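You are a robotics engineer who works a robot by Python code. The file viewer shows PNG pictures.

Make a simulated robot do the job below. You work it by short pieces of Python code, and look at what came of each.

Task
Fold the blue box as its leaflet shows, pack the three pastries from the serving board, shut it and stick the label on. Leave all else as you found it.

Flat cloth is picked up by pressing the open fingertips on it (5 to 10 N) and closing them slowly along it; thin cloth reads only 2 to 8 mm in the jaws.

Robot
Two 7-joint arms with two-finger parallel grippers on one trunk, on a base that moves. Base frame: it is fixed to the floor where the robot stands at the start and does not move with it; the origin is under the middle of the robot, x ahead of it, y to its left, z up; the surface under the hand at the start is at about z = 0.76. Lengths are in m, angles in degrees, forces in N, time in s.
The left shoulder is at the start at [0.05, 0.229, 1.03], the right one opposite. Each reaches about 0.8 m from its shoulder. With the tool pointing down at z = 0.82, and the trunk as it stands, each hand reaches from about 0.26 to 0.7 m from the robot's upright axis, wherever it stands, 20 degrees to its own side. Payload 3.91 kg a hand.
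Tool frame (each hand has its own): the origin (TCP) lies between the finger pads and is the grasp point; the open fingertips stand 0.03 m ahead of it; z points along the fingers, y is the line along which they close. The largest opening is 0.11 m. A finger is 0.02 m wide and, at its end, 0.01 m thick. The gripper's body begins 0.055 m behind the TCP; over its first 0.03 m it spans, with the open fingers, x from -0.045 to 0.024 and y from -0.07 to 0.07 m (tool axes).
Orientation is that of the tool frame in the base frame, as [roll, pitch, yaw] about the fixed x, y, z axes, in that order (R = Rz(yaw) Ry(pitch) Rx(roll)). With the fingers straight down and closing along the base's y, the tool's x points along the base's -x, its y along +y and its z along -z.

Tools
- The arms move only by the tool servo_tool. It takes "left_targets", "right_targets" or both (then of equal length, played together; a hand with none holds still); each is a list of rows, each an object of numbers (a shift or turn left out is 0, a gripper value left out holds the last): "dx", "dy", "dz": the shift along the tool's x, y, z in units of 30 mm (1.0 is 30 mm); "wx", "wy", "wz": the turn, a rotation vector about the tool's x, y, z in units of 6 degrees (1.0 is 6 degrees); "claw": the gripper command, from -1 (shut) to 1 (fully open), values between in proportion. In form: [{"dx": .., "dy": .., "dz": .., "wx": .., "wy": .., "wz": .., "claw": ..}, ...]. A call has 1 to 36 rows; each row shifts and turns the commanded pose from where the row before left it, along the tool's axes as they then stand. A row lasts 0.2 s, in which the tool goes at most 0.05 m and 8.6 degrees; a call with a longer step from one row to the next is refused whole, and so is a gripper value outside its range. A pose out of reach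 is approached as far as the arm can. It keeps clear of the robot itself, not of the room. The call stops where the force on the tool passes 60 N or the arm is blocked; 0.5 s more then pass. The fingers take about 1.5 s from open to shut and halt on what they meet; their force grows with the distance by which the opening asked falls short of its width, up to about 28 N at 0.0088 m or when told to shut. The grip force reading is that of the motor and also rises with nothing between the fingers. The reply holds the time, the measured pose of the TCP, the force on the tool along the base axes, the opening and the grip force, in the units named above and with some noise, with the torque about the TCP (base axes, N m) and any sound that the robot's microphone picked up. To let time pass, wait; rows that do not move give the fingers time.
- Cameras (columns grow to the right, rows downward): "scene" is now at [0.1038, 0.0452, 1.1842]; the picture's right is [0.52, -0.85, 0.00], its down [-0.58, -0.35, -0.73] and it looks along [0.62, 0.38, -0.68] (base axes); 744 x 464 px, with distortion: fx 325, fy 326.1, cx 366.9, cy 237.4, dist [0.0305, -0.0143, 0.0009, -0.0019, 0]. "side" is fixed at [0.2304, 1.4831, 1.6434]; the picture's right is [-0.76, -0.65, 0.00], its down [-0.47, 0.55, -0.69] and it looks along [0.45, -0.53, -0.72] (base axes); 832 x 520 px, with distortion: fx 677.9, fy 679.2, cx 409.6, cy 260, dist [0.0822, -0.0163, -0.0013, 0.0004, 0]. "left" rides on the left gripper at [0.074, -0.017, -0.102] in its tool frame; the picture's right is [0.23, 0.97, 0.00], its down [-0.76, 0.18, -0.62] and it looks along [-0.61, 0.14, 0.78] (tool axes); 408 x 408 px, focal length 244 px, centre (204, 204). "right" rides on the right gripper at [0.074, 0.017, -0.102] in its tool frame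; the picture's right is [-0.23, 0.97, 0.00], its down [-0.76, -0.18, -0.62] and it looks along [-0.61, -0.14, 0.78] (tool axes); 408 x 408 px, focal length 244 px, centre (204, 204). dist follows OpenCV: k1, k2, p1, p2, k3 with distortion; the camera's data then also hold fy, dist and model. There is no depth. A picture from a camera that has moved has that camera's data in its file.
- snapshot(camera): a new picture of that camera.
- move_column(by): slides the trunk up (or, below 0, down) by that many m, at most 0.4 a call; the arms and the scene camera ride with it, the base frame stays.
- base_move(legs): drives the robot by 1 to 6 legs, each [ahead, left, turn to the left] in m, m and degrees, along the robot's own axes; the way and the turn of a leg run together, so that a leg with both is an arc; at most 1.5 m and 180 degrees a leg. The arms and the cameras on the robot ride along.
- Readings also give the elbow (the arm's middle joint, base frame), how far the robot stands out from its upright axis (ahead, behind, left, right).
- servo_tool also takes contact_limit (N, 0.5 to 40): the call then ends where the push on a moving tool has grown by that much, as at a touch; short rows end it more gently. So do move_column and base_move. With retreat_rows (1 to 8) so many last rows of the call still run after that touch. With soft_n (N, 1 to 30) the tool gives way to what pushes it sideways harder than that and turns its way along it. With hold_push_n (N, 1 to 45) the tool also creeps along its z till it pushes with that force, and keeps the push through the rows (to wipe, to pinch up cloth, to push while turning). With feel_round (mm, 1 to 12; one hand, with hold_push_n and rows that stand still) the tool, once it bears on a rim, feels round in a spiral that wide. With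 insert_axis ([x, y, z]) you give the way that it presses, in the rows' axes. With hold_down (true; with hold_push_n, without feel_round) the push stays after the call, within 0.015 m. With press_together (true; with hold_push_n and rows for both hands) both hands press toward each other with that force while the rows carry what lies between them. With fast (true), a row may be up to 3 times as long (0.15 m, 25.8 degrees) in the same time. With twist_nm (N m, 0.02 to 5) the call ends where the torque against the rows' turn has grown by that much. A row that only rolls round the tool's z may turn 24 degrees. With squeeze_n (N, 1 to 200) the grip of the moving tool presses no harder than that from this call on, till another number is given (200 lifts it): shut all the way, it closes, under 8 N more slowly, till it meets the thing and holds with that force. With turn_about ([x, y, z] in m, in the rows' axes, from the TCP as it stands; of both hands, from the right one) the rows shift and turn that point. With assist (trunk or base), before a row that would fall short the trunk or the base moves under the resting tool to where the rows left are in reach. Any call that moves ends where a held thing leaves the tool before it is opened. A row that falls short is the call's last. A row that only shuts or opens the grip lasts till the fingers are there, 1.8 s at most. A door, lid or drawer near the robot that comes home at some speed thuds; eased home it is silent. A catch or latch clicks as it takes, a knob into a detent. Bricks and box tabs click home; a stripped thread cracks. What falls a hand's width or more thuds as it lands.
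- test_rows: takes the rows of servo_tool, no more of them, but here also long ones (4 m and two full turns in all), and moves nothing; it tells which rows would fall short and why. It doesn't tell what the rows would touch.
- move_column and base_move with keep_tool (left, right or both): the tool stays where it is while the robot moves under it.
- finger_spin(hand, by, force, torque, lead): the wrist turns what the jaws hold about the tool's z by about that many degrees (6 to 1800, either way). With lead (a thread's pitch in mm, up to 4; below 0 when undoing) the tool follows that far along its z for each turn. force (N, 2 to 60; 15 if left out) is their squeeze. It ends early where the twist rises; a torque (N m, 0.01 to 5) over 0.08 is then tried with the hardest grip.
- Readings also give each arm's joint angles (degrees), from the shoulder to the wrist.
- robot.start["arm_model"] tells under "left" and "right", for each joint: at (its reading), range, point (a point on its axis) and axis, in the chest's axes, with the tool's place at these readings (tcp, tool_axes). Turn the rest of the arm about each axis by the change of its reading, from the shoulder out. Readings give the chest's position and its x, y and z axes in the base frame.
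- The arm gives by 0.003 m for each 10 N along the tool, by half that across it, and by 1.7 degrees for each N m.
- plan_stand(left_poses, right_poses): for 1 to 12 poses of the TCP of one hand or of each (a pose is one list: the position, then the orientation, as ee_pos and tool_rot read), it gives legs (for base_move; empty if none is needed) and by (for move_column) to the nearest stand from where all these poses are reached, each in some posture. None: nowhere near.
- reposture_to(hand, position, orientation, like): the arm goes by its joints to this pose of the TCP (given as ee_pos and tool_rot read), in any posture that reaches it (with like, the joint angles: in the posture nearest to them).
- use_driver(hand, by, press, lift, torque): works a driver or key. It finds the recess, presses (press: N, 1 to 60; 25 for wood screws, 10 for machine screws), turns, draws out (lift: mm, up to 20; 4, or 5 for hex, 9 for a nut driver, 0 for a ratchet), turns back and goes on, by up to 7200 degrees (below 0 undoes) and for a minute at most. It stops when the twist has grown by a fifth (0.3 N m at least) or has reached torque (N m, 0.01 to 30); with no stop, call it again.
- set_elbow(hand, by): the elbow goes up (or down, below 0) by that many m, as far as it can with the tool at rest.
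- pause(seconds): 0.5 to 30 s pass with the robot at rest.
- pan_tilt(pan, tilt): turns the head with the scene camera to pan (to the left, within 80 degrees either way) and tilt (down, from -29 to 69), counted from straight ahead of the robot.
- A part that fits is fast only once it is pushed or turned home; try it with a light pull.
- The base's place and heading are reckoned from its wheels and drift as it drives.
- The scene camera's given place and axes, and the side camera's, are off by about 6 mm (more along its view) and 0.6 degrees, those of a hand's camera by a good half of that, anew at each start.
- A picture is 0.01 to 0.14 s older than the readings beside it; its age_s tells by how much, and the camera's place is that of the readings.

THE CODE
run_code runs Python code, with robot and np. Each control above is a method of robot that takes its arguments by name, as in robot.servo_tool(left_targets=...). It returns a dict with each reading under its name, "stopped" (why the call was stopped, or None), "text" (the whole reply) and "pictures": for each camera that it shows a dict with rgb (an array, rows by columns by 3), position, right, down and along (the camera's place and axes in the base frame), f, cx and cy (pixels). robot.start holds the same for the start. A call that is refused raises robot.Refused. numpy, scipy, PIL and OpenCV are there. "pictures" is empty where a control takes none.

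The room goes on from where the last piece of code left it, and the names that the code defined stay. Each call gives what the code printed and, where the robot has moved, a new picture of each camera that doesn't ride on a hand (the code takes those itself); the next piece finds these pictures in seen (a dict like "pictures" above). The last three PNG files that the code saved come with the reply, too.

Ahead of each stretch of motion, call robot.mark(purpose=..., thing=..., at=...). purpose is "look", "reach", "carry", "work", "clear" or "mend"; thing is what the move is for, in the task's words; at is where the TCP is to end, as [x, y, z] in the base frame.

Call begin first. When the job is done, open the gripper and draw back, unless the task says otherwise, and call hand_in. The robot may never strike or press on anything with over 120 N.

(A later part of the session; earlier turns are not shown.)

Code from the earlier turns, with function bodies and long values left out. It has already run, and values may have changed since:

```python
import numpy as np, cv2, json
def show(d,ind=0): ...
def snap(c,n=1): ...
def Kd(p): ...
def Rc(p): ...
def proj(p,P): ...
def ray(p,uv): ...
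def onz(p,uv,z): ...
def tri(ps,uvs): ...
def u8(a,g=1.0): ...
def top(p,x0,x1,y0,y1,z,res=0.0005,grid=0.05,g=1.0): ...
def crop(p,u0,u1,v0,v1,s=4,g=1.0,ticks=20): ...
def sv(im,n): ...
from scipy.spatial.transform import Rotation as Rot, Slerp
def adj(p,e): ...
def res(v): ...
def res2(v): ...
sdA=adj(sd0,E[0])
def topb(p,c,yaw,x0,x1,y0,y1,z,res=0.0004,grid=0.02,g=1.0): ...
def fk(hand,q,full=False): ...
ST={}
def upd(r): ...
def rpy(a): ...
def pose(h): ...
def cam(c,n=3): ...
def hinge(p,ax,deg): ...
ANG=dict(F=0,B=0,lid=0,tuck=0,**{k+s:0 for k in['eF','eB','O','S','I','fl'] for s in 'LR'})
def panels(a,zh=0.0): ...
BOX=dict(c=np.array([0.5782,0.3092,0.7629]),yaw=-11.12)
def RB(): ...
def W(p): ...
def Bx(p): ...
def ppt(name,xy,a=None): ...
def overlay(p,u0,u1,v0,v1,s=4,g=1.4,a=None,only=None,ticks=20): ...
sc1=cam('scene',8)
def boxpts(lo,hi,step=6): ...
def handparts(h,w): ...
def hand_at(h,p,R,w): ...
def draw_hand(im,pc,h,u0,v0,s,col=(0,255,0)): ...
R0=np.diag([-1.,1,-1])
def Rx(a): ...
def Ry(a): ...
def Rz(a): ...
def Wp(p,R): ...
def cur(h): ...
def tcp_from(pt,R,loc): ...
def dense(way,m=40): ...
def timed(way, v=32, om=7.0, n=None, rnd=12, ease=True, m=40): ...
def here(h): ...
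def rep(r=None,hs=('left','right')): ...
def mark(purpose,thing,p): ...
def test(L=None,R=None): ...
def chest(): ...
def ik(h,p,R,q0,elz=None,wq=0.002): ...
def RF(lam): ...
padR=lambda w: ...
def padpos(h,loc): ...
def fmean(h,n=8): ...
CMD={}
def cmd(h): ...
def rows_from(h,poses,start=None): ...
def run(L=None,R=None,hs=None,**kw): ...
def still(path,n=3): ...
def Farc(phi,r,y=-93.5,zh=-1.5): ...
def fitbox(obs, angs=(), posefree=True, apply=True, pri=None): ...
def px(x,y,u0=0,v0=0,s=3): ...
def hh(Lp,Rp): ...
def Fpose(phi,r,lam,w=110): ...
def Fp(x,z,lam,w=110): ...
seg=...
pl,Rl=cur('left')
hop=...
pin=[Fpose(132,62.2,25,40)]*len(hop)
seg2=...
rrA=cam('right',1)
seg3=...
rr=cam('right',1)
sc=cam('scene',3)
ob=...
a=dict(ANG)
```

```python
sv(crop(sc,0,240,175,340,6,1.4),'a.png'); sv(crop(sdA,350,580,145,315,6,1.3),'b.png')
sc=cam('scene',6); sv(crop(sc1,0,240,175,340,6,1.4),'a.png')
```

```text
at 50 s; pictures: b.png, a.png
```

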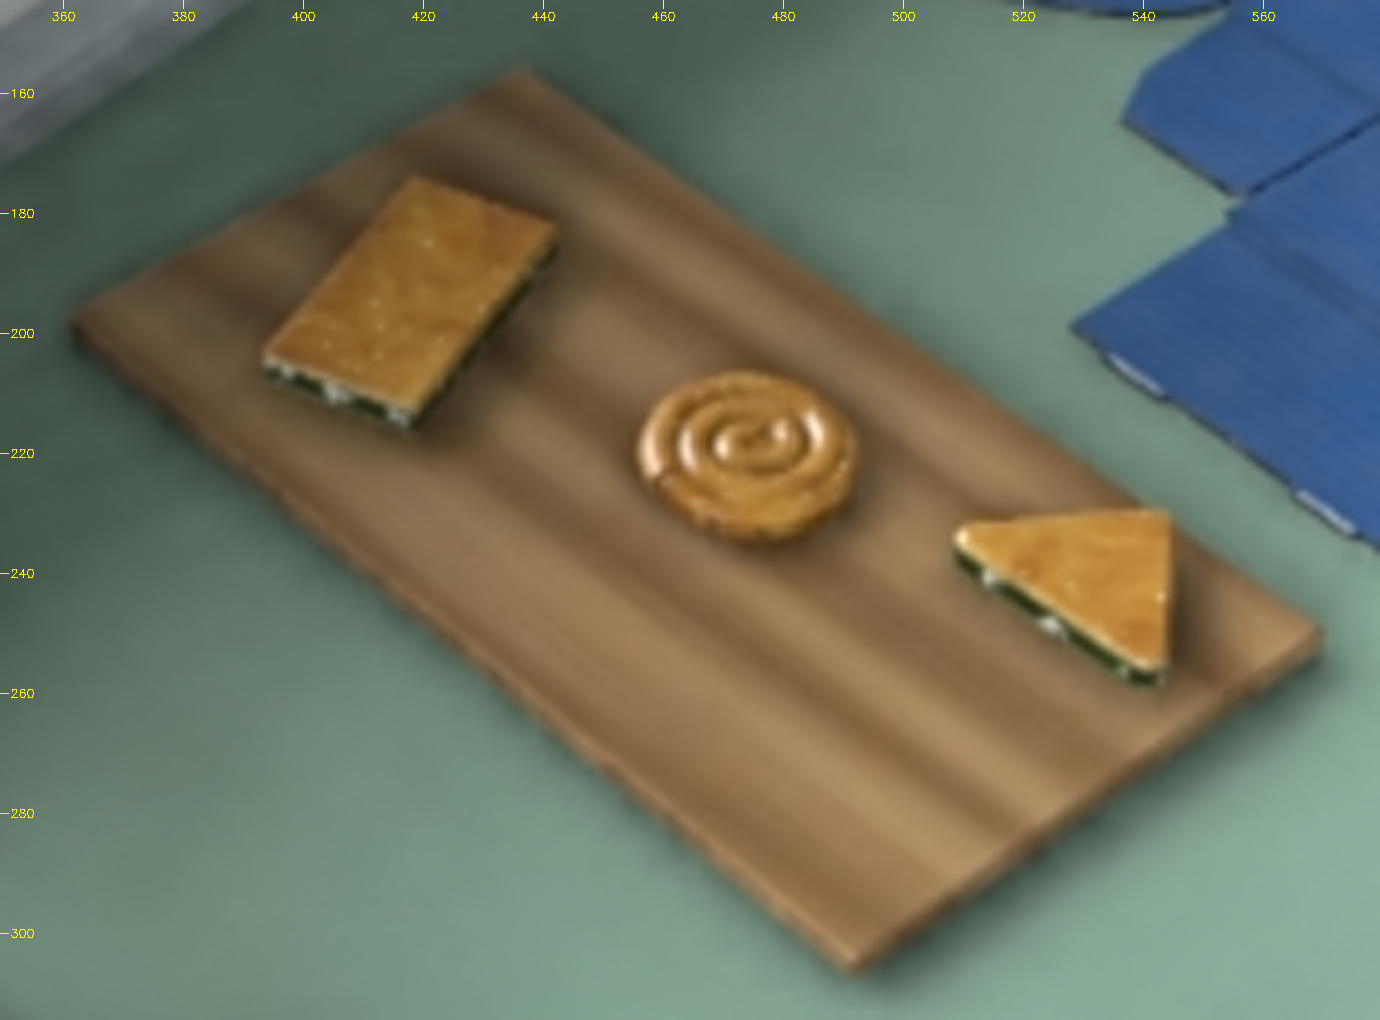

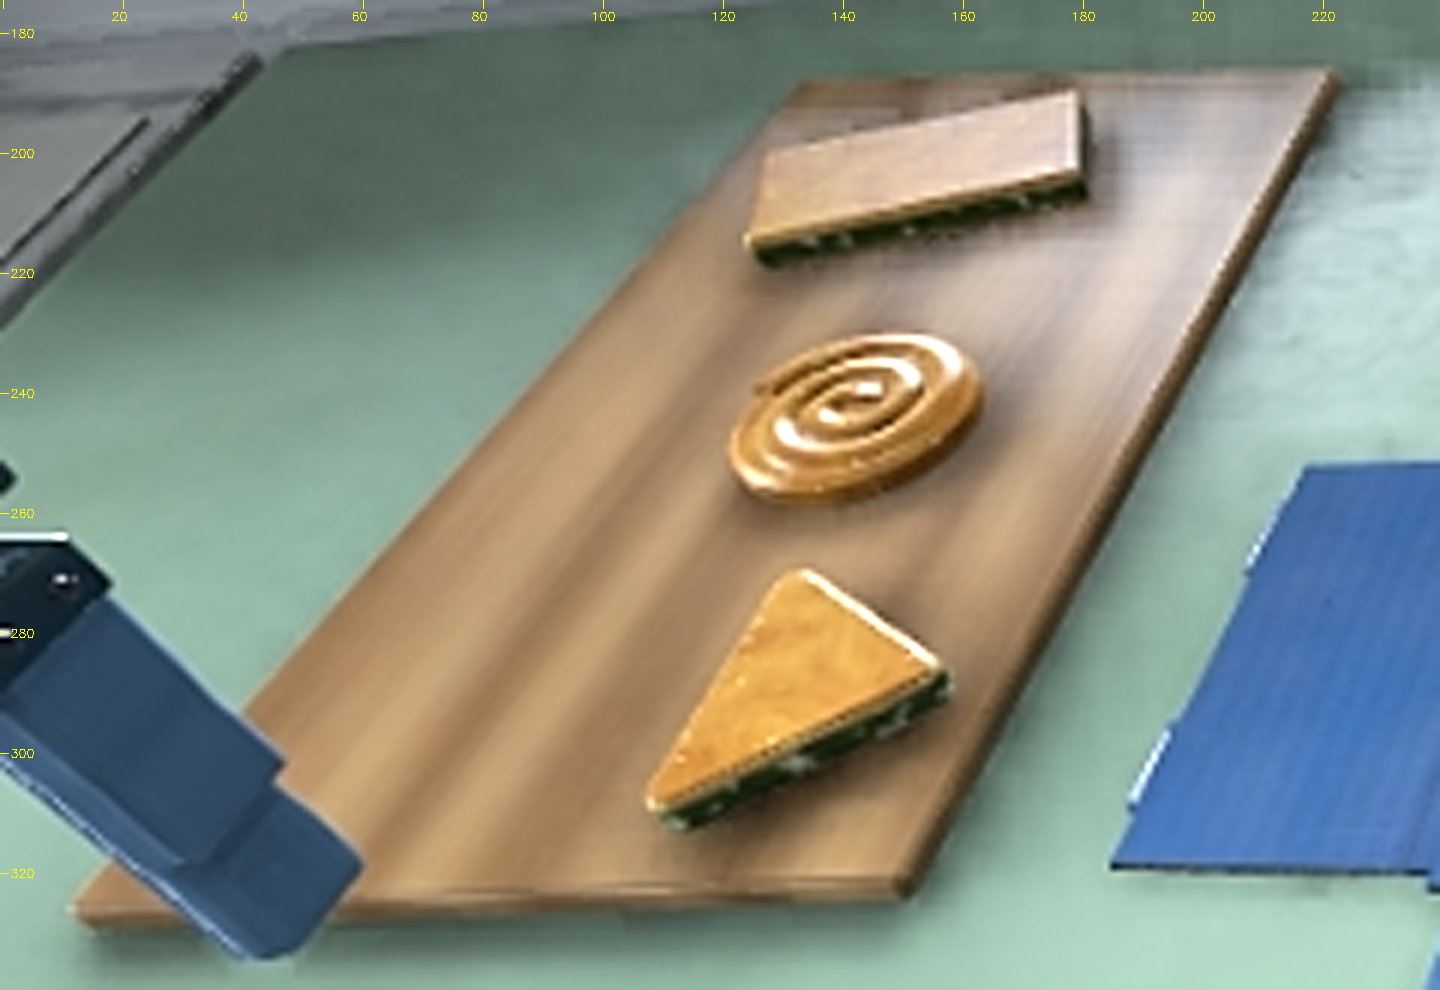

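```python
PA={'r_fl':((765,150),(263,353)),'r_fr':((1078,90),(413,176)),'r_nr':((1082,172),(560,226)),'r_nl':((746,240),(412,408)),'sw':((853,402),(752,437)),
't_far':((797,568),(952,533)),'t_r':((948,668),(1171,508)),'t_n':((645,806),(1165,668)),'b_nr':((908,880),(1324,626)),'b_nl':((70,908),(852,962)),'b_fr':((1334,70),(520,68)),'b_fl':((802,82),(68,320))}
PW={}
for k,(a,b) in PA.items():
    X_,e=tri([sc1,sdA],[px(*a,0,175,6),px(*b,350,145,6)]); PW[k]=X_; print(k,X_,np.round(Bx(X_),1),np.round(e,4))
Rb=np.array([[1,0,0],[0,0,1],[0,-1,0]],float).T
def RLid(th,be,ps): return Ry(-th)@Rx(be)@Rz(ps)@Rb
def Lpose(th,be,ps,w,r=103,y=116,thl=None,off=0):
    # fingertip middle on the flap; th back wall angle, thl direction of the lid
    thl=th if thl is None else thl
    C=np.array([77,0,-1.5])+Ry(-th)@np.array([77.,0,0])
    tip=C+Ry(-thl)@(np.array([r-77,110.,off])+Rx(be)@np.array([0,y-110.,0]))
    R=RLid(thl,be,ps); return (tip-R@np.array([0,0,30.]),R,w)
def lowest(h,p,R,w):
    H=hand_at(h,p,R,w); return {k:round(float(v[:,2].min())) for k,v in H.items() if k in('body','wrist','cam','fm','fp')}
q=[79,21,-84,89,80,-92,-60]
for th,be,ps,thl in [(20,22,8,20),(30,12,8,30),(45,0,6,45),(70,0,3,70),(90,-5,0,90),(120,-10,0,120),(140,-20,0,138),(157,-30,0,150)]:
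    P=Lpose(th,be,ps,3,thl=thl); o=ik('left',P[0],P[1],q,210); q=o[0]; print(th,np.round(P[0]),o,lowest('left',*P),'wrist',np.round(P[0]-190*P[1][:,2]))
```

```text
r_fl [0.8773 0.767  0.7819] [258.1 501.2  19.5] [0.0005 0.0005]
r_fr [0.8965 0.6698 0.7821] [289.9 407.4  19.7] [0.001 0.001]
r_nr [0.8441 0.6575 0.7815] [239.5 388.4  19.1] [0.0008 0.0008]
r_nl [0.8247 0.7561 0.7817] [207.4 483.5  19.3] [0.0007 0.0007]
sw [0.7353 0.6983 0.7812] [126.4 414.4  18.8] [0.0014 0.0014]
t_far [0.665  0.6923 0.7809] [ 57.4 399.3  18.5] [0.0003 0.0003]
t_r [0.6195 0.6418 0.7816] [ 18.9 343.2  19.2] [0.0011 0.0011]
t_n [0.5848 0.7005 0.783 ] [-23.2 396.8  20.6] [0.0002 0.0002]
b_nr [0.5634 0.6418 0.7676] [-36.6 335.9   5.2] [0.001 0.001]
b_nl [0.5951 0.8389 0.7667] [-31.2 535.5   4.3] [0.0006 0.0006]
b_fr [0.9162 0.5883 0.7681] [320.1 329.2   5.7] [0.0013 0.0013]
b_fl [0.9475 0.7834 0.7664] [325.5 526.8   4. ] [0.0008 0.0008]
20 [165. 143.  45.] (array([  77.4,   41.5, -100.6,   67.1,   -4.6,   41.9,  -36.2]), 0.0, array([-136.,  440.,  210.])) {'fp': 33, 'fm': 22, 'body': 3, 'wrist': 39, 'cam': 77} wrist [116. 318. 102.]
30 [159. 145.  54.] (array([  78.1,   39.9, -108.1,   63.1,   17.7,   51.7,  -61.2]), 0.0, array([-131.,  433.,  210.])) {'fp': 47, 'fm': 36, 'body': 0, 'wrist': 26, 'cam': 75} wrist [116. 329.  75.]
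45 [148. 146.  69.] (array([  79.6,   33.6, -118.4,   52.6,   32.1,   72. ,  -80.5]), 0.0, array([-114.,  405.,  210.])) {'fp': 60, 'fm': 48, 'body': -2, 'wrist': 7, 'cam': 85} wrist [134. 335.  55.]
70 [112. 146.  94.] (array([  77.4,   43.1, -104.5,   67. ,   16.3,   65. ,  -99. ]), 0.0, array([-141.,  447.,  210.])) {'fp': 83, 'fm': 77, 'body': 31, 'wrist': 36, 'cam': 136} wrist [108. 336.  84.]
90 [ 80. 146. 102.] (array([  76.2,   46.6,  -99.1,   73. ,    6.2,   65.8, -113.1]), 0.0, array([-153.,  462.,  210.])) {'fp': 92, 'fm': 92, 'body': 56, 'wrist': 53, 'cam': 163} wrist [ 97. 335. 102.]
120 [ 31. 145.  91.] (array([  74.2,   52.9,  -96.3,   84.9,   -3.2,   61.5, -139.1]), 0.0, array([-177.,  487.,  210.])) {'fp': 74, 'fm': 80, 'body': 35, 'wrist': 59, 'cam': 160} wrist [ 59. 333. 107.]
140 [  7. 144.  75.] (array([  73.4,   54.1,  -92.9,   89.2,  -17.9,   61.2, -146.9]), 0.0, array([-182.,  492.,  210.])) {'fp': 52, 'fm': 61, 'body': 29, 'wrist': 63, 'cam': 149} wrist [ 50. 322. 123.]
157 [ -7. 141.  57.] (array([  73. ,   54.6,  -89.9,   93.9,  -33.3,   59.7, -146.6]), 0.0, array([-184.,  493.,  210.])) {'fp': 31, 'fm': 40, 'body': 27, 'wrist': 67, 'cam': 140} wrist [ 40. 306. 139.]
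at 50 s; pictures: none, as the robot has not moved
```

```python
rep()
CMD.pop('right',None)
YP=-52
def Fpinch(w,dz=0,lam=6): 
    R=RF(lam); tip=np.array([-77,YP,-1.5])+Ry(84)@np.array([-44.,0,0])+[0,0,dz]; return (tip-R@np.array([0,0,30.]),R,w)
Lw=[(cmd('left')[0],cmd('left')[1],80),(np.array([34,70,50.]),R0,80),(np.array([60,130,115.]),Rz(10)@R0,68),(np.array([90,190,140.]),Rx(-10)@Rz(20)@R0,60)]
Lp=timed(Lw,v=28)
Rp=timed([here('right'),Fpinch(30,6),Fpinch(22)],n=len(Lp)-1,v=12)+[Fpinch(12)]
print(len(Lp),len(Rp),[hh(a,b)[0] for a,b in zip(Lp,Rp)])
def fork(tip,th,be,ps,w):
    R=RLid(th,be,ps); return (tcp_from(tip,R,[0,-w/2,30]),R,w)
hovL=fork([176,200,75],0,18,8,60)
qa=ik('left',Lp[-1][0],Lp[-1][1],ST['left_joint angles'],230)[0]; qb=ik('left',hovL[0],hovL[1],[77,41,-100,67,-10,42,-36],215); print(qa,qb)
c,C=chest()
for t in np.linspace(0,1,11):
    P,T=fk('left',qa*(1-t)+qb[0]*t); p=Bx(c+C@P); R=RB().T@C@T; print(np.round(p),np.round(R[:,2],2),lowest('left',p,R,60))
```

```text
left: tcp [30.4 66.1 30.6] rot [-0.1  0.4 -1. ] w 80.1 g 0.1 F [-4.3  0.3 14.9] T [0.14 0.05 0.04] q [79.5, 21.8, -84.1, 89.2, 80.8, -92.0, 69.0] elb [-88. 343. 214.]
right: tcp [ -79.8 -100.8   87.1] rot [  0.1   0.1 -90.8] w 39.9 g 0.0 F [ 0.1 -0.1 -0.5] T [-0.    0.01  0.01] q [89.7, 39.1, -87.2, 119.1, -89.0, 92.2, -12.3] elb [-166. -390.  264.]
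t 49.8 chest z 1.0293
9 9 [np.float64(53.1), np.float64(41.4), np.float64(37.7), np.float64(42.6), np.float64(56.1), np.float64(79.1), np.float64(106.2), np.float64(132.6), np.float64(145.7)]
[  79.7   36.3  -63.1   84.    86.  -102.1   69. ] (array([ 76.5,  45.1, -84. ,  56.9, -22. ,  65.4,  -3.4]), 0.0, array([-146.,  455.,  215.]))
[ 90. 190. 140.] [ 0.   -0.17 -0.98] {'fp': 103, 'fm': 114, 'body': 183, 'wrist': 236, 'cam': 238}
[159. 196. 134.] [ 0.3  -0.21 -0.93] {'fp': 92, 'fm': 112, 'body': 163, 'wrist': 217, 'cam': 204}
[221. 211. 143.] [ 0.58 -0.2  -0.79] {'fp': 102, 'fm': 124, 'body': 156, 'wrist': 202, 'cam': 175}
[270. 229. 166.] [ 0.79 -0.19 -0.59] {'fp': 131, 'fm': 148, 'body': 166, 'wrist': 195, 'cam': 155}
[301. 240. 194.] [ 0.91 -0.22 -0.35] {'fp': 173, 'fm': 175, 'body': 189, 'wrist': 194, 'cam': 139}
[314. 241. 220.] [ 0.94 -0.3  -0.13] {'fp': 214, 'fm': 197, 'body': 190, 'wrist': 194, 'cam': 134}
[309. 232. 234.] [ 0.89 -0.45  0.03] {'fp': 240, 'fm': 201, 'body': 181, 'wrist': 181, 'cam': 131}
[290. 217. 229.] [ 0.77 -0.63  0.08] {'fp': 243, 'fm': 185, 'body': 162, 'wrist': 165, 'cam': 133}
[259. 204. 204.] [ 0.6  -0.8   0.03] {'fp': 228, 'fm': 159, 'body': 140, 'wrist': 150, 'cam': 135}
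[219. 203. 163.] [ 0.38 -0.92 -0.11] {'fp': 188, 'fm': 118, 'body': 111, 'wrist': 135, 'cam': 131}
[172. 219. 112.] [ 0.14 -0.94 -0.31] {'fp': 131, 'fm': 65, 'body': 75, 'wrist': 107, 'cam': 114}
at 50 s; pictures: none, as the robot has not moved
```

```python
def repost(h,P,like):
    pw,Rw=Wp(P[0],P[1])
    r=upd(robot.reposture_to(hand=h,position=[float(x) for x in pw],orientation=[float(x) for x in Rot.from_matrix(Rw).as_euler('xyz',degrees=True)],like=[float(x) for x in like]))
    CMD[h]=(pw,Rw); rep(r,[h]); return r
Lw=[(cmd('left')[0],cmd('left')[1],80),(np.array([33,69,50.]),R0,76),(np.array([60,135,110.]),R0,60)]
Lp=timed(Lw,v=22,n=9)
Rp=timed([here('right'),Fpinch(30,6),Fpinch(20)],n=len(Lp)-1,v=12)+[Fpinch(8)]
print([hh(a,b)[0] for a,b in zip(Lp,Rp)])
mark('reach','front wall, to tilt the blank by it',Rp[-1][0])
run(L=Lp,R=Rp)
qb=ik('left',hovL[0],hovL[1],[77,41,-100,67,-10,42,-36],215)[0]
mark('reach','left flap of the lid',hovL[0])
repost('left',hovL,qb)
```

```text
[np.float64(55.3), np.float64(42.4), np.float64(35.4), np.float64(33.3), np.float64(33.6), np.float64(39.5), np.float64(50.2), np.float64(64.2), np.float64(70.9)]
left meas-cmd [-0.8 -1.9 -6.7]
right meas-cmd [1.6 0.4 2.4]
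stopped: None
  > left joints allow a turn about the tool's z of: [230.0, -110.0]
  > right joints allow a turn about the tool's z of: [180.0, -170.0]
left: tcp [ 59.2 133.1 103.3] rot [-0.1  0.5 -0.2] w 60.9 g 0.1 F [1.3 0.2 0.9] T [-0.    0.01  0.  ] q [86.2, 30.1, -79.4, 88.9, 87.0, -98.7, 61.3] elb [-100.  384.  252.]
right: tcp [-83.2 -51.6  74.5] rot [  5.8   0.  -89.9] w 8.3 g 0.1 F [-0.8  0.3 -0.6] T [0.01 0.02 0.04] q [88.7, 30.7, -89.2, 120.5, -96.7, 90.4, -3.4] elb [-141. -350.  258.]
t 52.5 chest z 1.0293
stopped: None
left: tcp [171.7 220.4 112.3] rot [  72.3    2.4 -172.1] w 60.9 g 0.0 F [-0.2 -0.4 -0.4] T [ 0.01 -0.05 -0.04] q [75.4, 45.4, -81.9, 57.6, -23.4, 65.0, -2.8] elb [-148.  459.  215.]
t 56.6 chest z 1.029
at 57 s; pictures: scene, side
```

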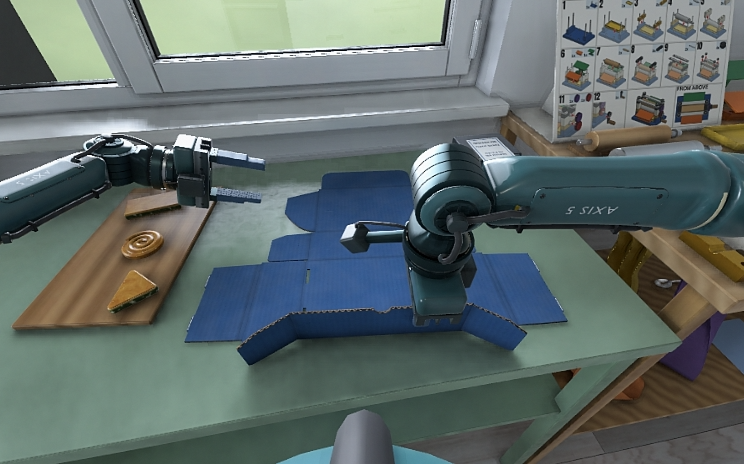

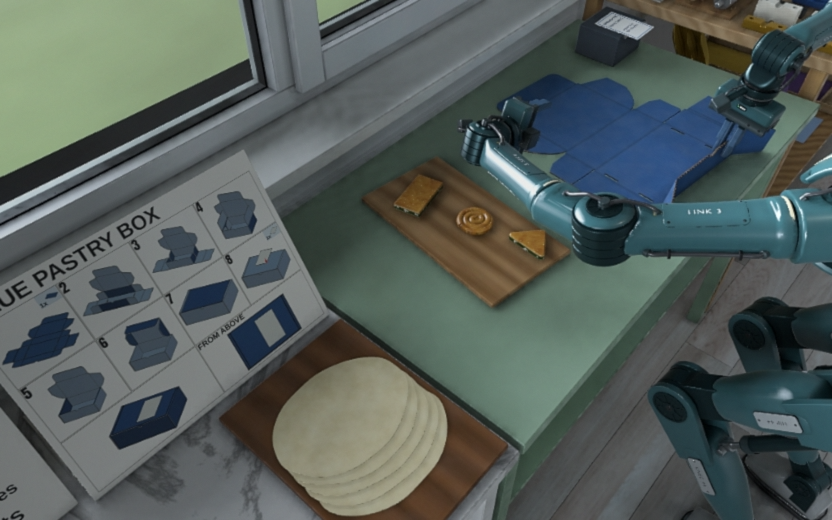

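```python
def rebase():
    for h in('left','right'):
        if np.linalg.norm(ST[h+'_ft_force'])<2.0: CMD.pop(h,None)
rebase()
p0,R_0=cur('right'); P0=(p0.copy(),R_0.copy())
up=(p0+[0,0,50],Rx(8)@R_0,0)
pre=fork([172,182,29],0,10,8,60); print(lowest('left',*pre))
Lp=timed([here('left'),pre],n=11)
Rp=[(p0,R_0,0)]*3+timed([(p0,R_0,0),up],n=8)
mark('work','tilt the blank to get under the back wall',up[0])
run(L=Lp,R=Rp)
sc=cam('scene',3); ll=cam('left',2); sd=cam('side',2)
sv(crop(sc,170,600,130,390,3,1.4),'a.png'); sv(crop(ll,0,408,0,300,3,1.4),'b.png')
```

```text
{'fp': 88, 'fm': 19, 'body': 17, 'wrist': 42, 'cam': 50}
left meas-cmd [ 0.9 -1.5  0.8]
right meas-cmd [-2.1  0.7  0.2]
stopped: None
  > left joints allow a turn about the tool's z of: [170.0, -200.0]
  > right joints allow a turn about the tool's z of: [170.0, -160.0]
left: tcp [168.8 204.5  64.5] rot [  80.     1.5 -172.3] w 60.9 g 0.0 F [-0.4  0.   0.3] T [ 0.01  0.   -0.02] q [66.3, 40.6, -77.4, 51.0, -17.4, 67.4, -12.2] elb [-148.  437.  170.]
right: tcp [-85.3 -50.9 124.7] rot [  6.    8.  -89.7] w 2.4 g 27.9 F [-0.3  0.3 -1.6] T [-0.11  0.02 -0.03] q [90.7, 35.3, -81.9, 122.3, -90.0, 88.3, -5.8] elb [-156. -370.  274.]
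t 59.3 chest z 1.029
at 59 s; pictures: scene, side, a.png, b.png
```

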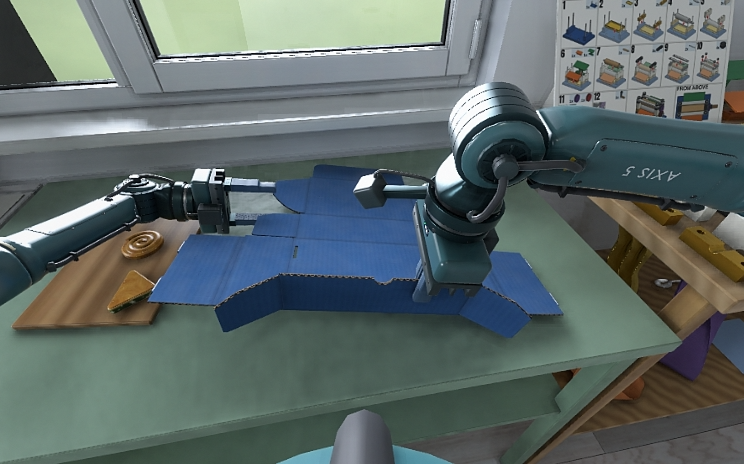

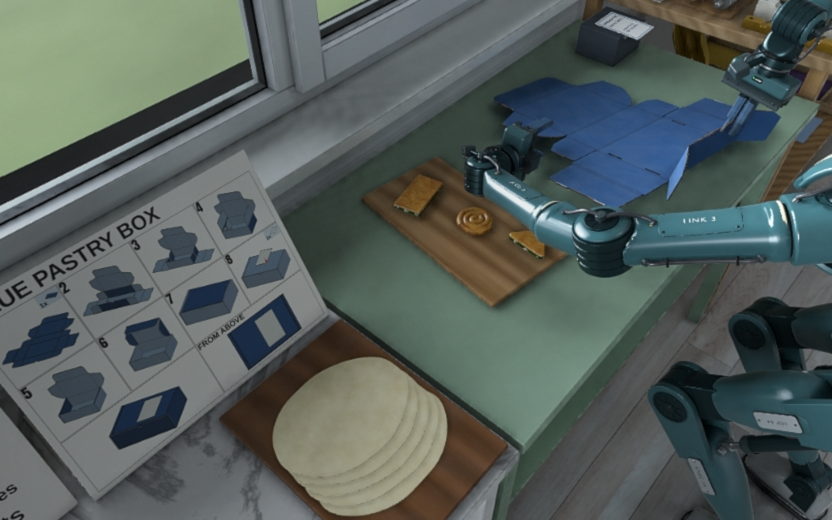

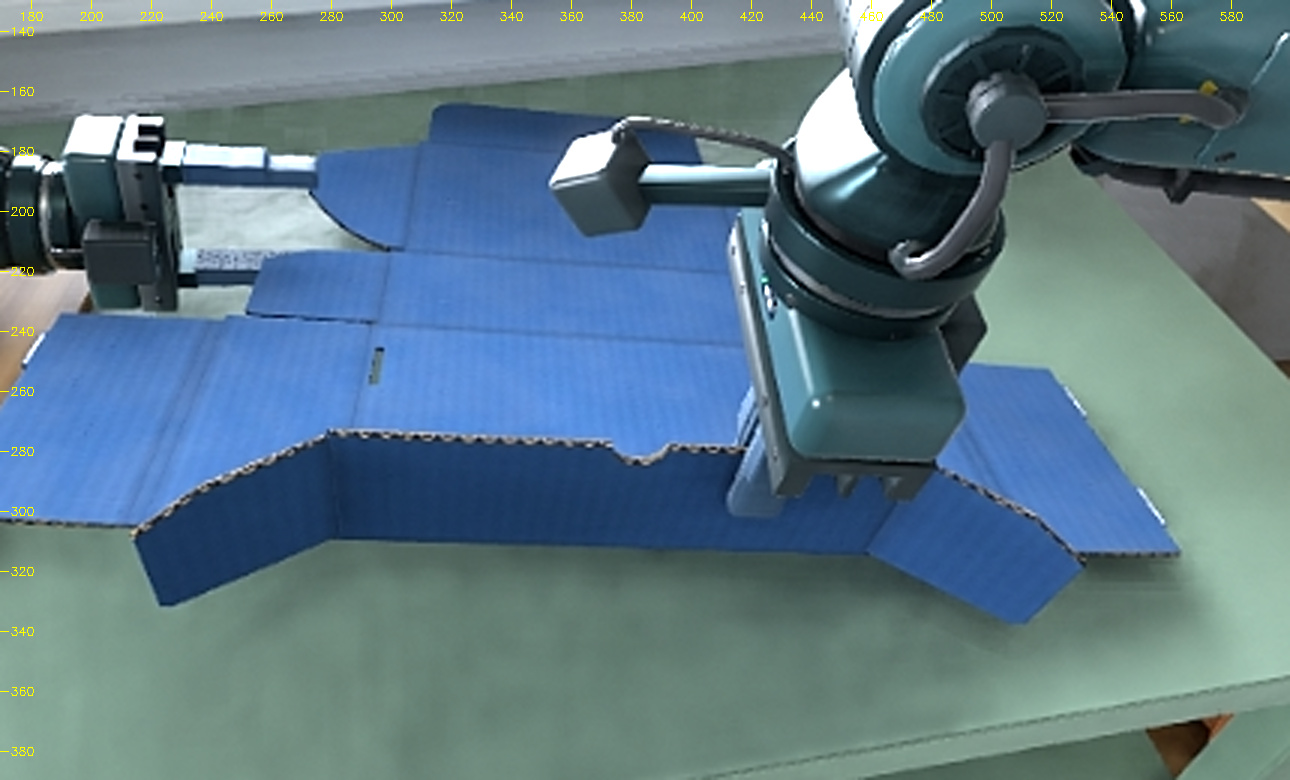

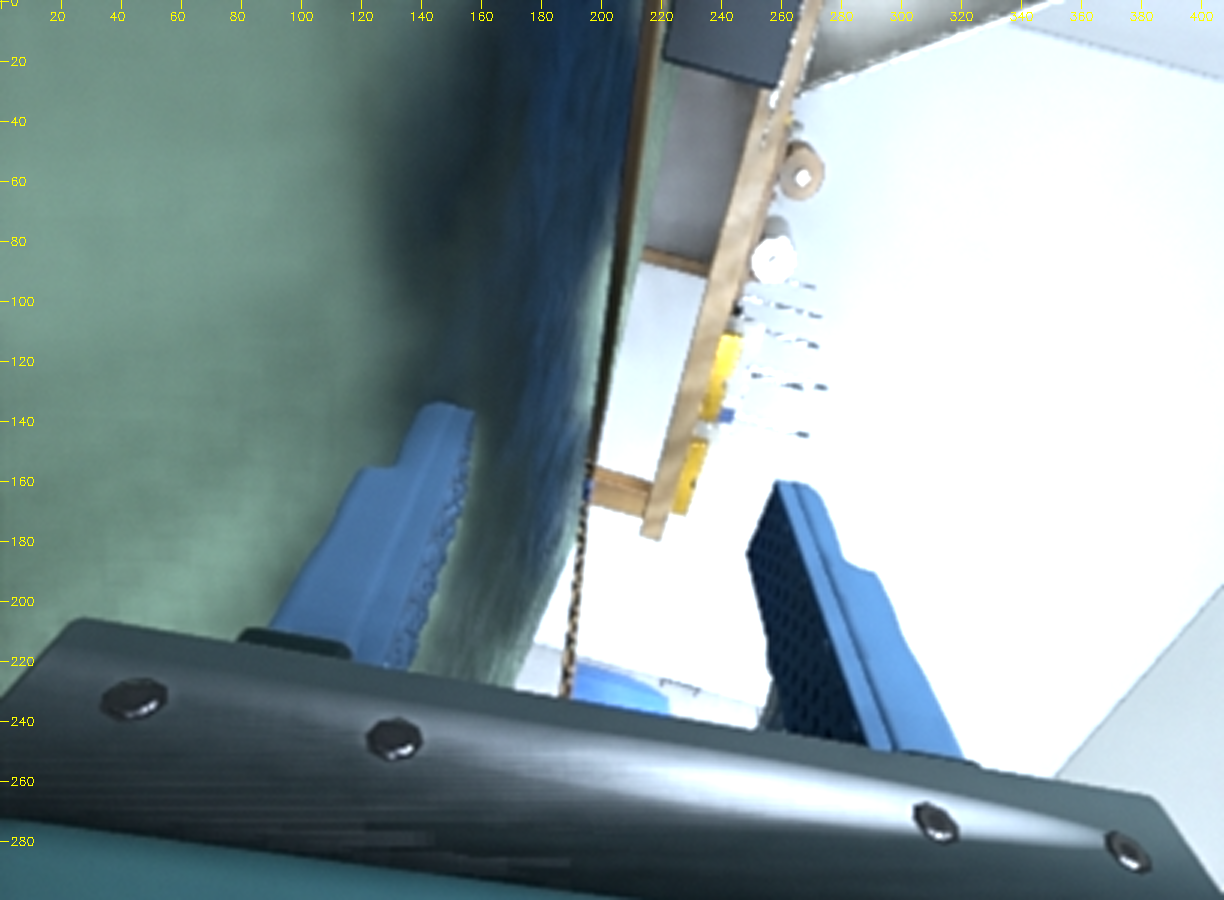

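```python
ins=fork([180,118,25],0,10,8,60)
Lp=timed([(cmd('left')[0],cmd('left')[1],60),ins],v=22)
mark('reach','under the lid, beside the back wall',ins[0]); run(L=Lp)
ins2=fork([180,117,30],6,11,8,60)
dn=(P0[0]+[0,0,0.5],P0[1],0)
Rp=timed([(cmd('right')[0],cmd('right')[1],0),dn],n=7); Lp=timed([ins,ins2],n=7)
mark('carry','blank back onto the table',dn[0]); run(L=Lp,R=Rp)
RA=RF(-2)
hA=lambda z:(tcp_from([-27,-52,z],RA,[0,40,30]),RA,80)
Rp=[(dn[0],dn[1],20),(dn[0]+[2,0,0],dn[1],40)]+timed([(dn[0]+[2,0,0],dn[1],40),(hA(18)[0],RA,76),hA(3)],v=14)
mark('work','hold the floor of the blue box down',hA(0)[0]); run(R=Rp)
r=upd(robot.servo_tool(right_targets=[{}]*3,hold_push_n=22,hold_down=True)); CMD.pop('right',None); rep(r)
sc=cam('scene',3); ll=cam('left',2); rr=cam('right',2)
ANG.update(B=18,F=84)
sv(overlay(sc,170,600,130,390,3),'a.png'); sv(overlay(ll,0,408,0,300,3),'b.png'); sv(overlay(rr,0,408,0,300,2),'c.png')
```

```text
left meas-cmd [2.  1.  1.5]
stopped: None
  > left joints allow a turn about the tool's z of: [170.0, -200.0]
left: tcp [177.8 143.1  61.2] rot [  79.8    1.6 -172.5] w 60.9 g 0.0 F [1.3 3.3 0.9] T [-0.01  0.03 -0.27] q [66.7, 34.4, -77.6, 51.3, -19.0, 61.3, -10.7] elb [-133.  408.  167.]
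t 60.7 chest z 1.029
left meas-cmd [-0.5 -0.2  0.4]
right meas-cmd [-1.8 -0.7 -0.5]
stopped: None
  > left joints allow a turn about the tool's z of: [170.0, -210.0]
  > right joints allow a turn about the tool's z of: [180.0, -170.0]
left: tcp [171.6 140.2  64.9] rot [  79.9    7.3 -172.3] w 61.2 g 0.2 F [-0.4  0.1 -1.1] T [-0.03  0.01  0.  ] q [65.6, 36.5, -76.3, 56.3, -20.1, 57.5, -15.0] elb [-135.  420.  166.]
right: tcp [-85.  -52.3  74.5] rot [  6.1   0.1 -90.1] w 2.4 g 28.1 F [-1.2  0.8  2.1] T [-0.1   0.01  0.05] q [88.1, 30.8, -88.8, 120.8, -97.3, 90.6, -3.2] elb [-143. -351.  260.]
t 62.4 chest z 1.0291
right meas-cmd [-1.6 -0.2  1.3]
stopped: None
  > right joints allow a turn about the tool's z of: [180.0, -160.0]
right: tcp [-67.5 -52.2  35.7] rot [ -1.4   0.1 -90. ] w 82.1 g 0.0 F [-3.4 -1.6  6.8] T [-0.05 -0.24  0.02] q [83.1, 29.3, -91.4, 111.3, -95.9, 87.9, -11.1] elb [-140. -341.  238.]
t 65.0 chest z 1.0358
stopped: None
  > right joints allow a turn about the tool's z of: [180.0, -160.0]
left: tcp [170.9 139.   63.6] rot [  79.8    7.4 -172.1] w 61.4 g 1.9 F [-1.4  0.  -4.7] T [ 0.02  0.   -0.02] q [65.0, 35.9, -76.2, 55.3, -20.1, 57.8, -16.0] elb [-139.  415.  167.]
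right: tcp [-65.3 -53.1  31.5] rot [ -0.1   0.2 -90.3] w 79.5 g 0.1 F [ 0.1 -1.8 16.7] T [-0.08 -0.68 -0.11] q [82.7, 29.4, -91.8, 111.6, -97.7, 87.2, -10.3] elb [-140. -347.  237.]
t 66.2 chest z 1.0358
at 66 s; pictures: scene, side, a.png, b.png, c.png
```

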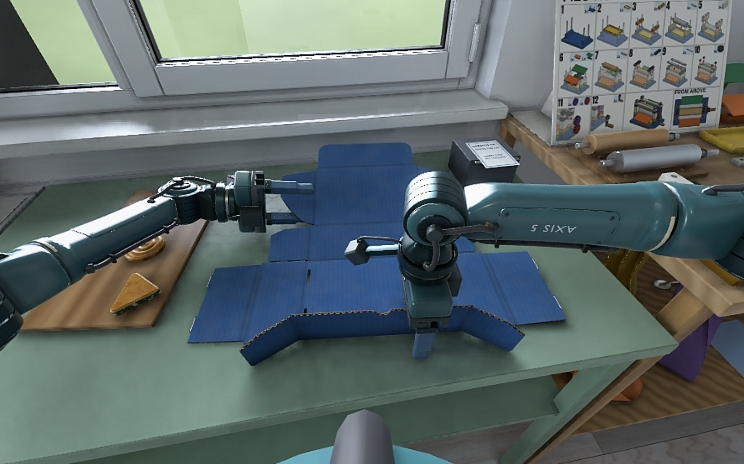

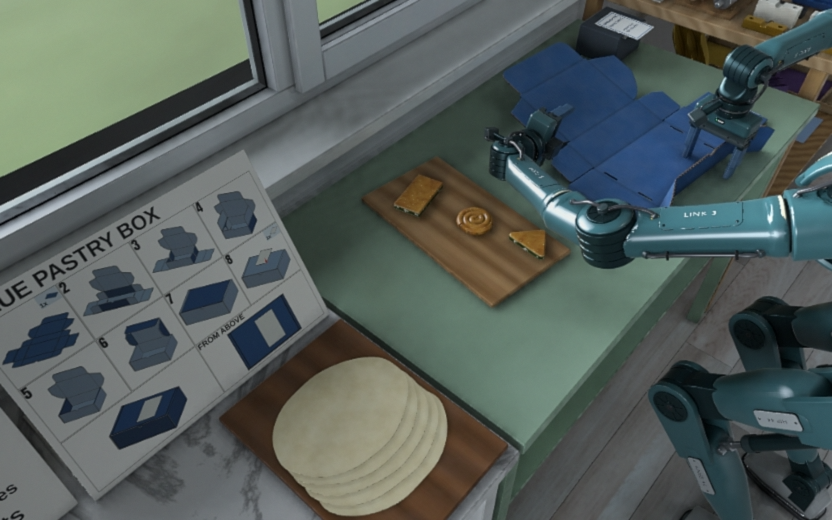

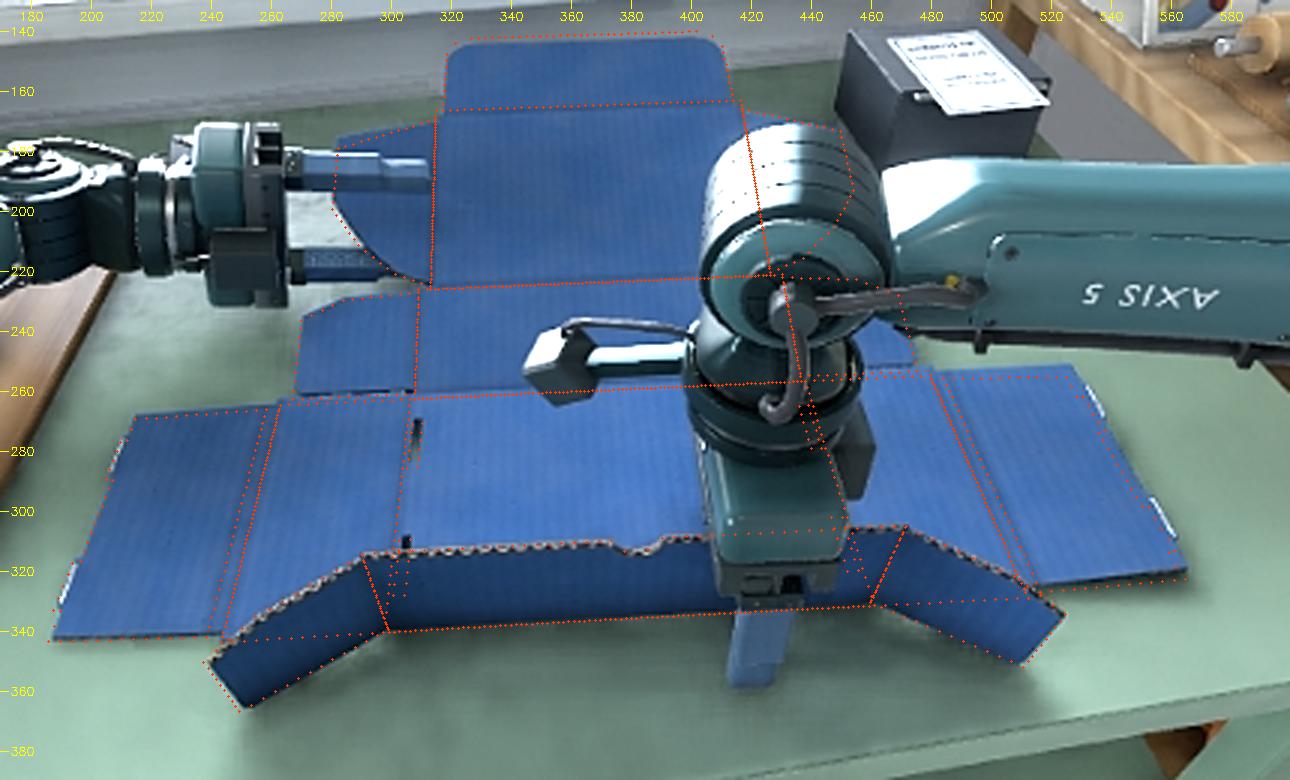

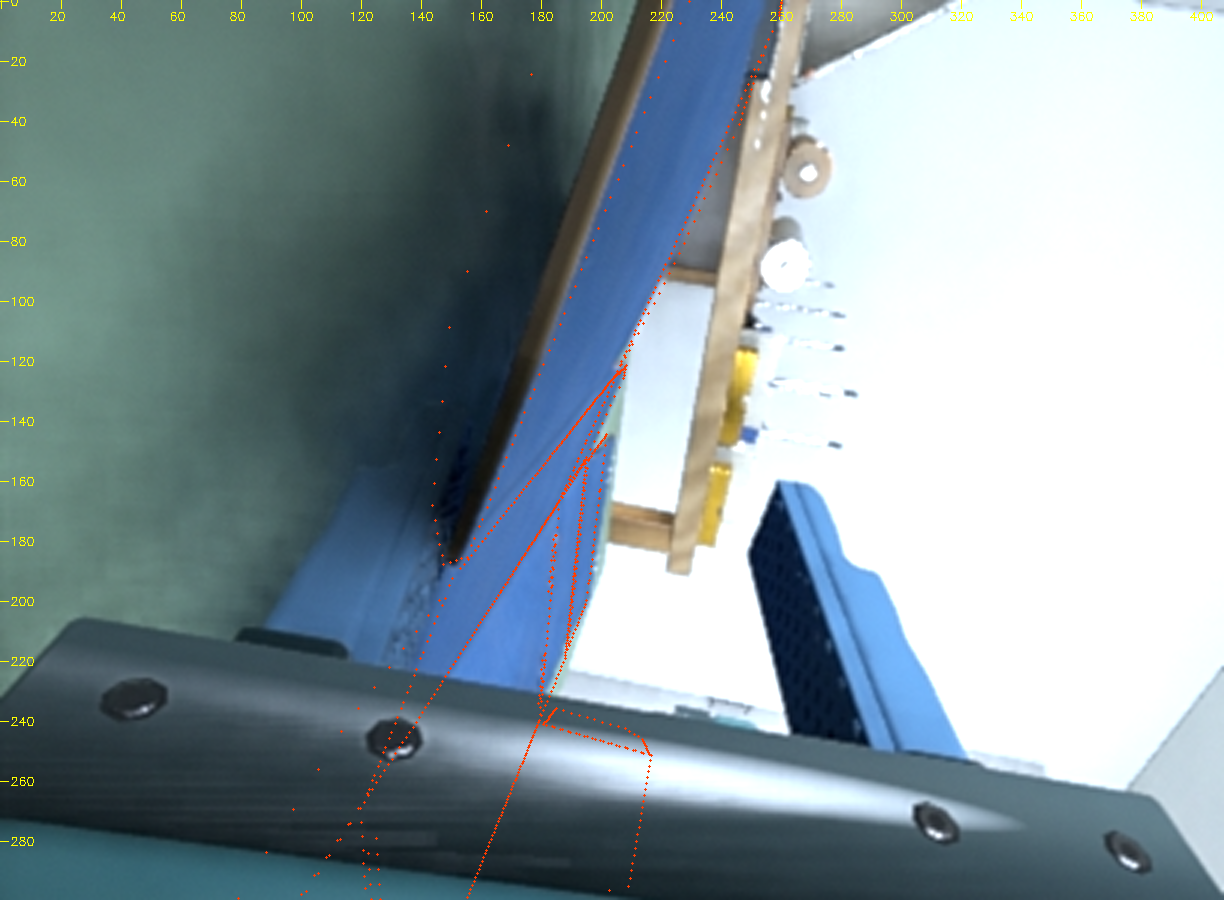

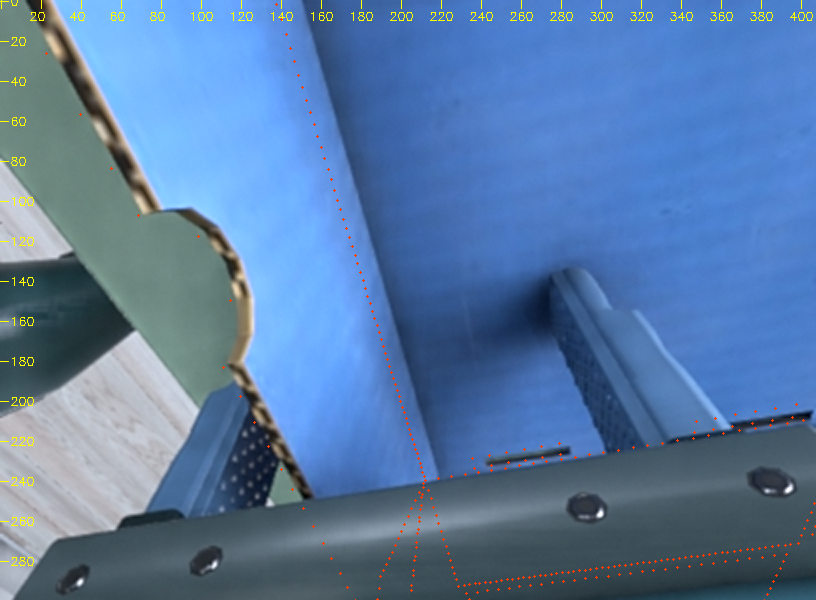

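```python
BOX['c']=W([1.5,0,0])
def Lp_(th,be,ps,w,tht=None,r=104,y=115,thl=None):
    thl=th if thl is None else thl; tht=thl if tht is None else tht
    C=np.array([77,0,-1.5])+Ry(-th)@np.array([77.,0,0])
    tip=C+Ry(-thl)@(np.array([r-77,110.,0])+Rx(be)@np.array([0,y-110.,0]))
    R=RLid(tht,be,ps); off=max(w/2-1.5,0)
    return (tip+R@np.array([0,off,-30.]),R,w)
sweep=[Lp_(th,be,ps,w,tht) for th,be,ps,w,tht in[(20,11,8,60,11),(25,11,8,60,18.5),(31,10,8,58,26),(37,9,7,52,34),(44,8,6,44,42),(51,6,5,35,50),(58,4,4,26,58),(66,2,3,17,66),(74,0,2,10,74),(82,-2,1,6,82),(88,-3,0,3,88),(92,-3,0,0,92),(93,-3,0,0,93)]]
sweep2=[Lp_(th,be,0,0,thl=thl) for th,be,thl in[(96,-4,96),(103,-5,103),(111,-7,111),(119,-9,118),(127,-12,125),(134,-15,131),(141,-19,137),(147,-22,142),(152,-25,146),(156,-27,149),(159,-28,151),(161,-28,152)]]
print([min(lowest('left',*x).values()) for x in sweep+sweep2])
print([round(max(abs(np.array([r_[k] for k in('wx','wy','wz')])).max(),np.linalg.norm([r_[k] for k in('wx','wy','wz')])*1)*6,1) for r_ in rows_from('left',sweep+sweep2)])
r=upd(robot.servo_tool(right_targets=[{}]*3,hold_push_n=28,hold_down=True)); rep(r)
print(robot.test_rows(left_targets=rows_from('left',sweep))['text'])
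```

```text
[17, 21, 25, 25, 26, 27, 28, 33, 39, 48, 54, 55, 55, 53, 48, 42, 36, 32, 28, 27, 25, 25, 24, 21, 19]
[np.float64(5.0), np.float64(7.5), np.float64(7.6), np.float64(8.0), np.float64(8.0), np.float64(8.2), np.float64(8.2), np.float64(8.3), np.float64(8.3), np.float64(8.3), np.float64(6.2), np.float64(4.0), np.float64(1.0), np.float64(3.2), np.float64(7.1), np.float64(8.2), np.float64(7.3), np.float64(7.6), np.float64(6.7), np.float64(7.2), np.float64(5.8), np.float64(5.0), np.float64(3.6), np.float64(2.2), np.float64(1.0)]
stopped: None
  > right joints allow a turn about the tool's z of: [190.0, -160.0]
left: tcp [169.7 139.5  64.6] rot [  79.9    7.5 -172.2] w 61.4 g 1.8 F [ 0.  -0.8 -4. ] T [ 0.03  0.01 -0.03] q [65.0, 35.9, -76.2, 55.3, -20.1, 57.8, -16.0] elb [-140.  415.  167.]
right: tcp [-67.5 -54.1  28.7] rot [  0.7   0.2 -90.4] w 79.4 g 0.1 F [-1.6 -1.8 24.8] T [-0.12 -1.03 -0.23] q [82.5, 29.5, -92.0, 112.1, -98.8, 86.8, -9.9] elb [-140. -345.  235.]
t 67.0 chest z 1.0362
every row is in reach
at 67 s; pictures: scene, side
```

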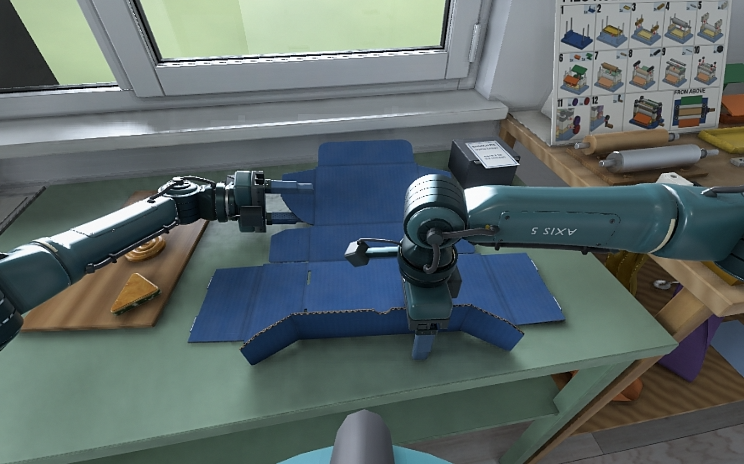

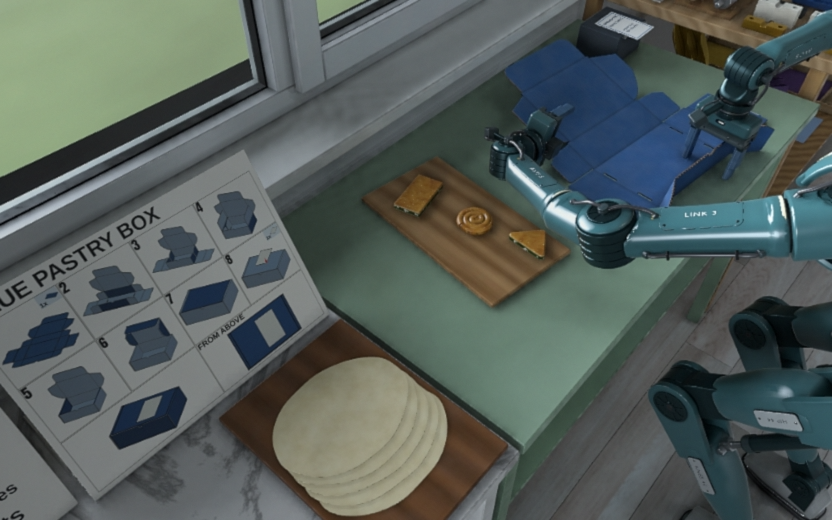

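```python
mark('work','fold the back wall up',sweep[-1][0])
run(L=still(sweep,2),hs=['left','right'])
sc=cam('scene',3); ll=cam('left',2); sd=cam('side',2)
ANG.update(B=93,flL=-3)
sv(overlay(sc,170,600,0,390,3),'a.png'); sv(overlay(sd,480,800,0,260,3),'b.png')
```

```text
left meas-cmd [-1.4 -1.   1.1]
stopped: None
  > left joints allow a turn about the tool's z of: [90.0, -310.0]
left: tcp [ 72.  144.  103.6] rot [-87.4  86.3  -0.3] w 2.0 g 28.2 F [ 1.6  0.9 -0.6] T [-0.01 -0.06  0.07] q [48.0, 43.5, -53.1, 76.4, -28.6, 66.1, -95.8] elb [-191.  453.  127.]
right: tcp [-67.4 -53.9  28.5] rot [  1.    0.1 -90.4] w 78.9 g 0.1 F [-3.  -5.3 27.5] T [-0.17 -1.08 -0.19] q [82.5, 29.5, -92.1, 112.1, -99.0, 86.9, -9.7] elb [-142. -346.  234.]
t 70.1 chest z 1.0358
at 70 s; pictures: scene, side, a.png, b.png
```

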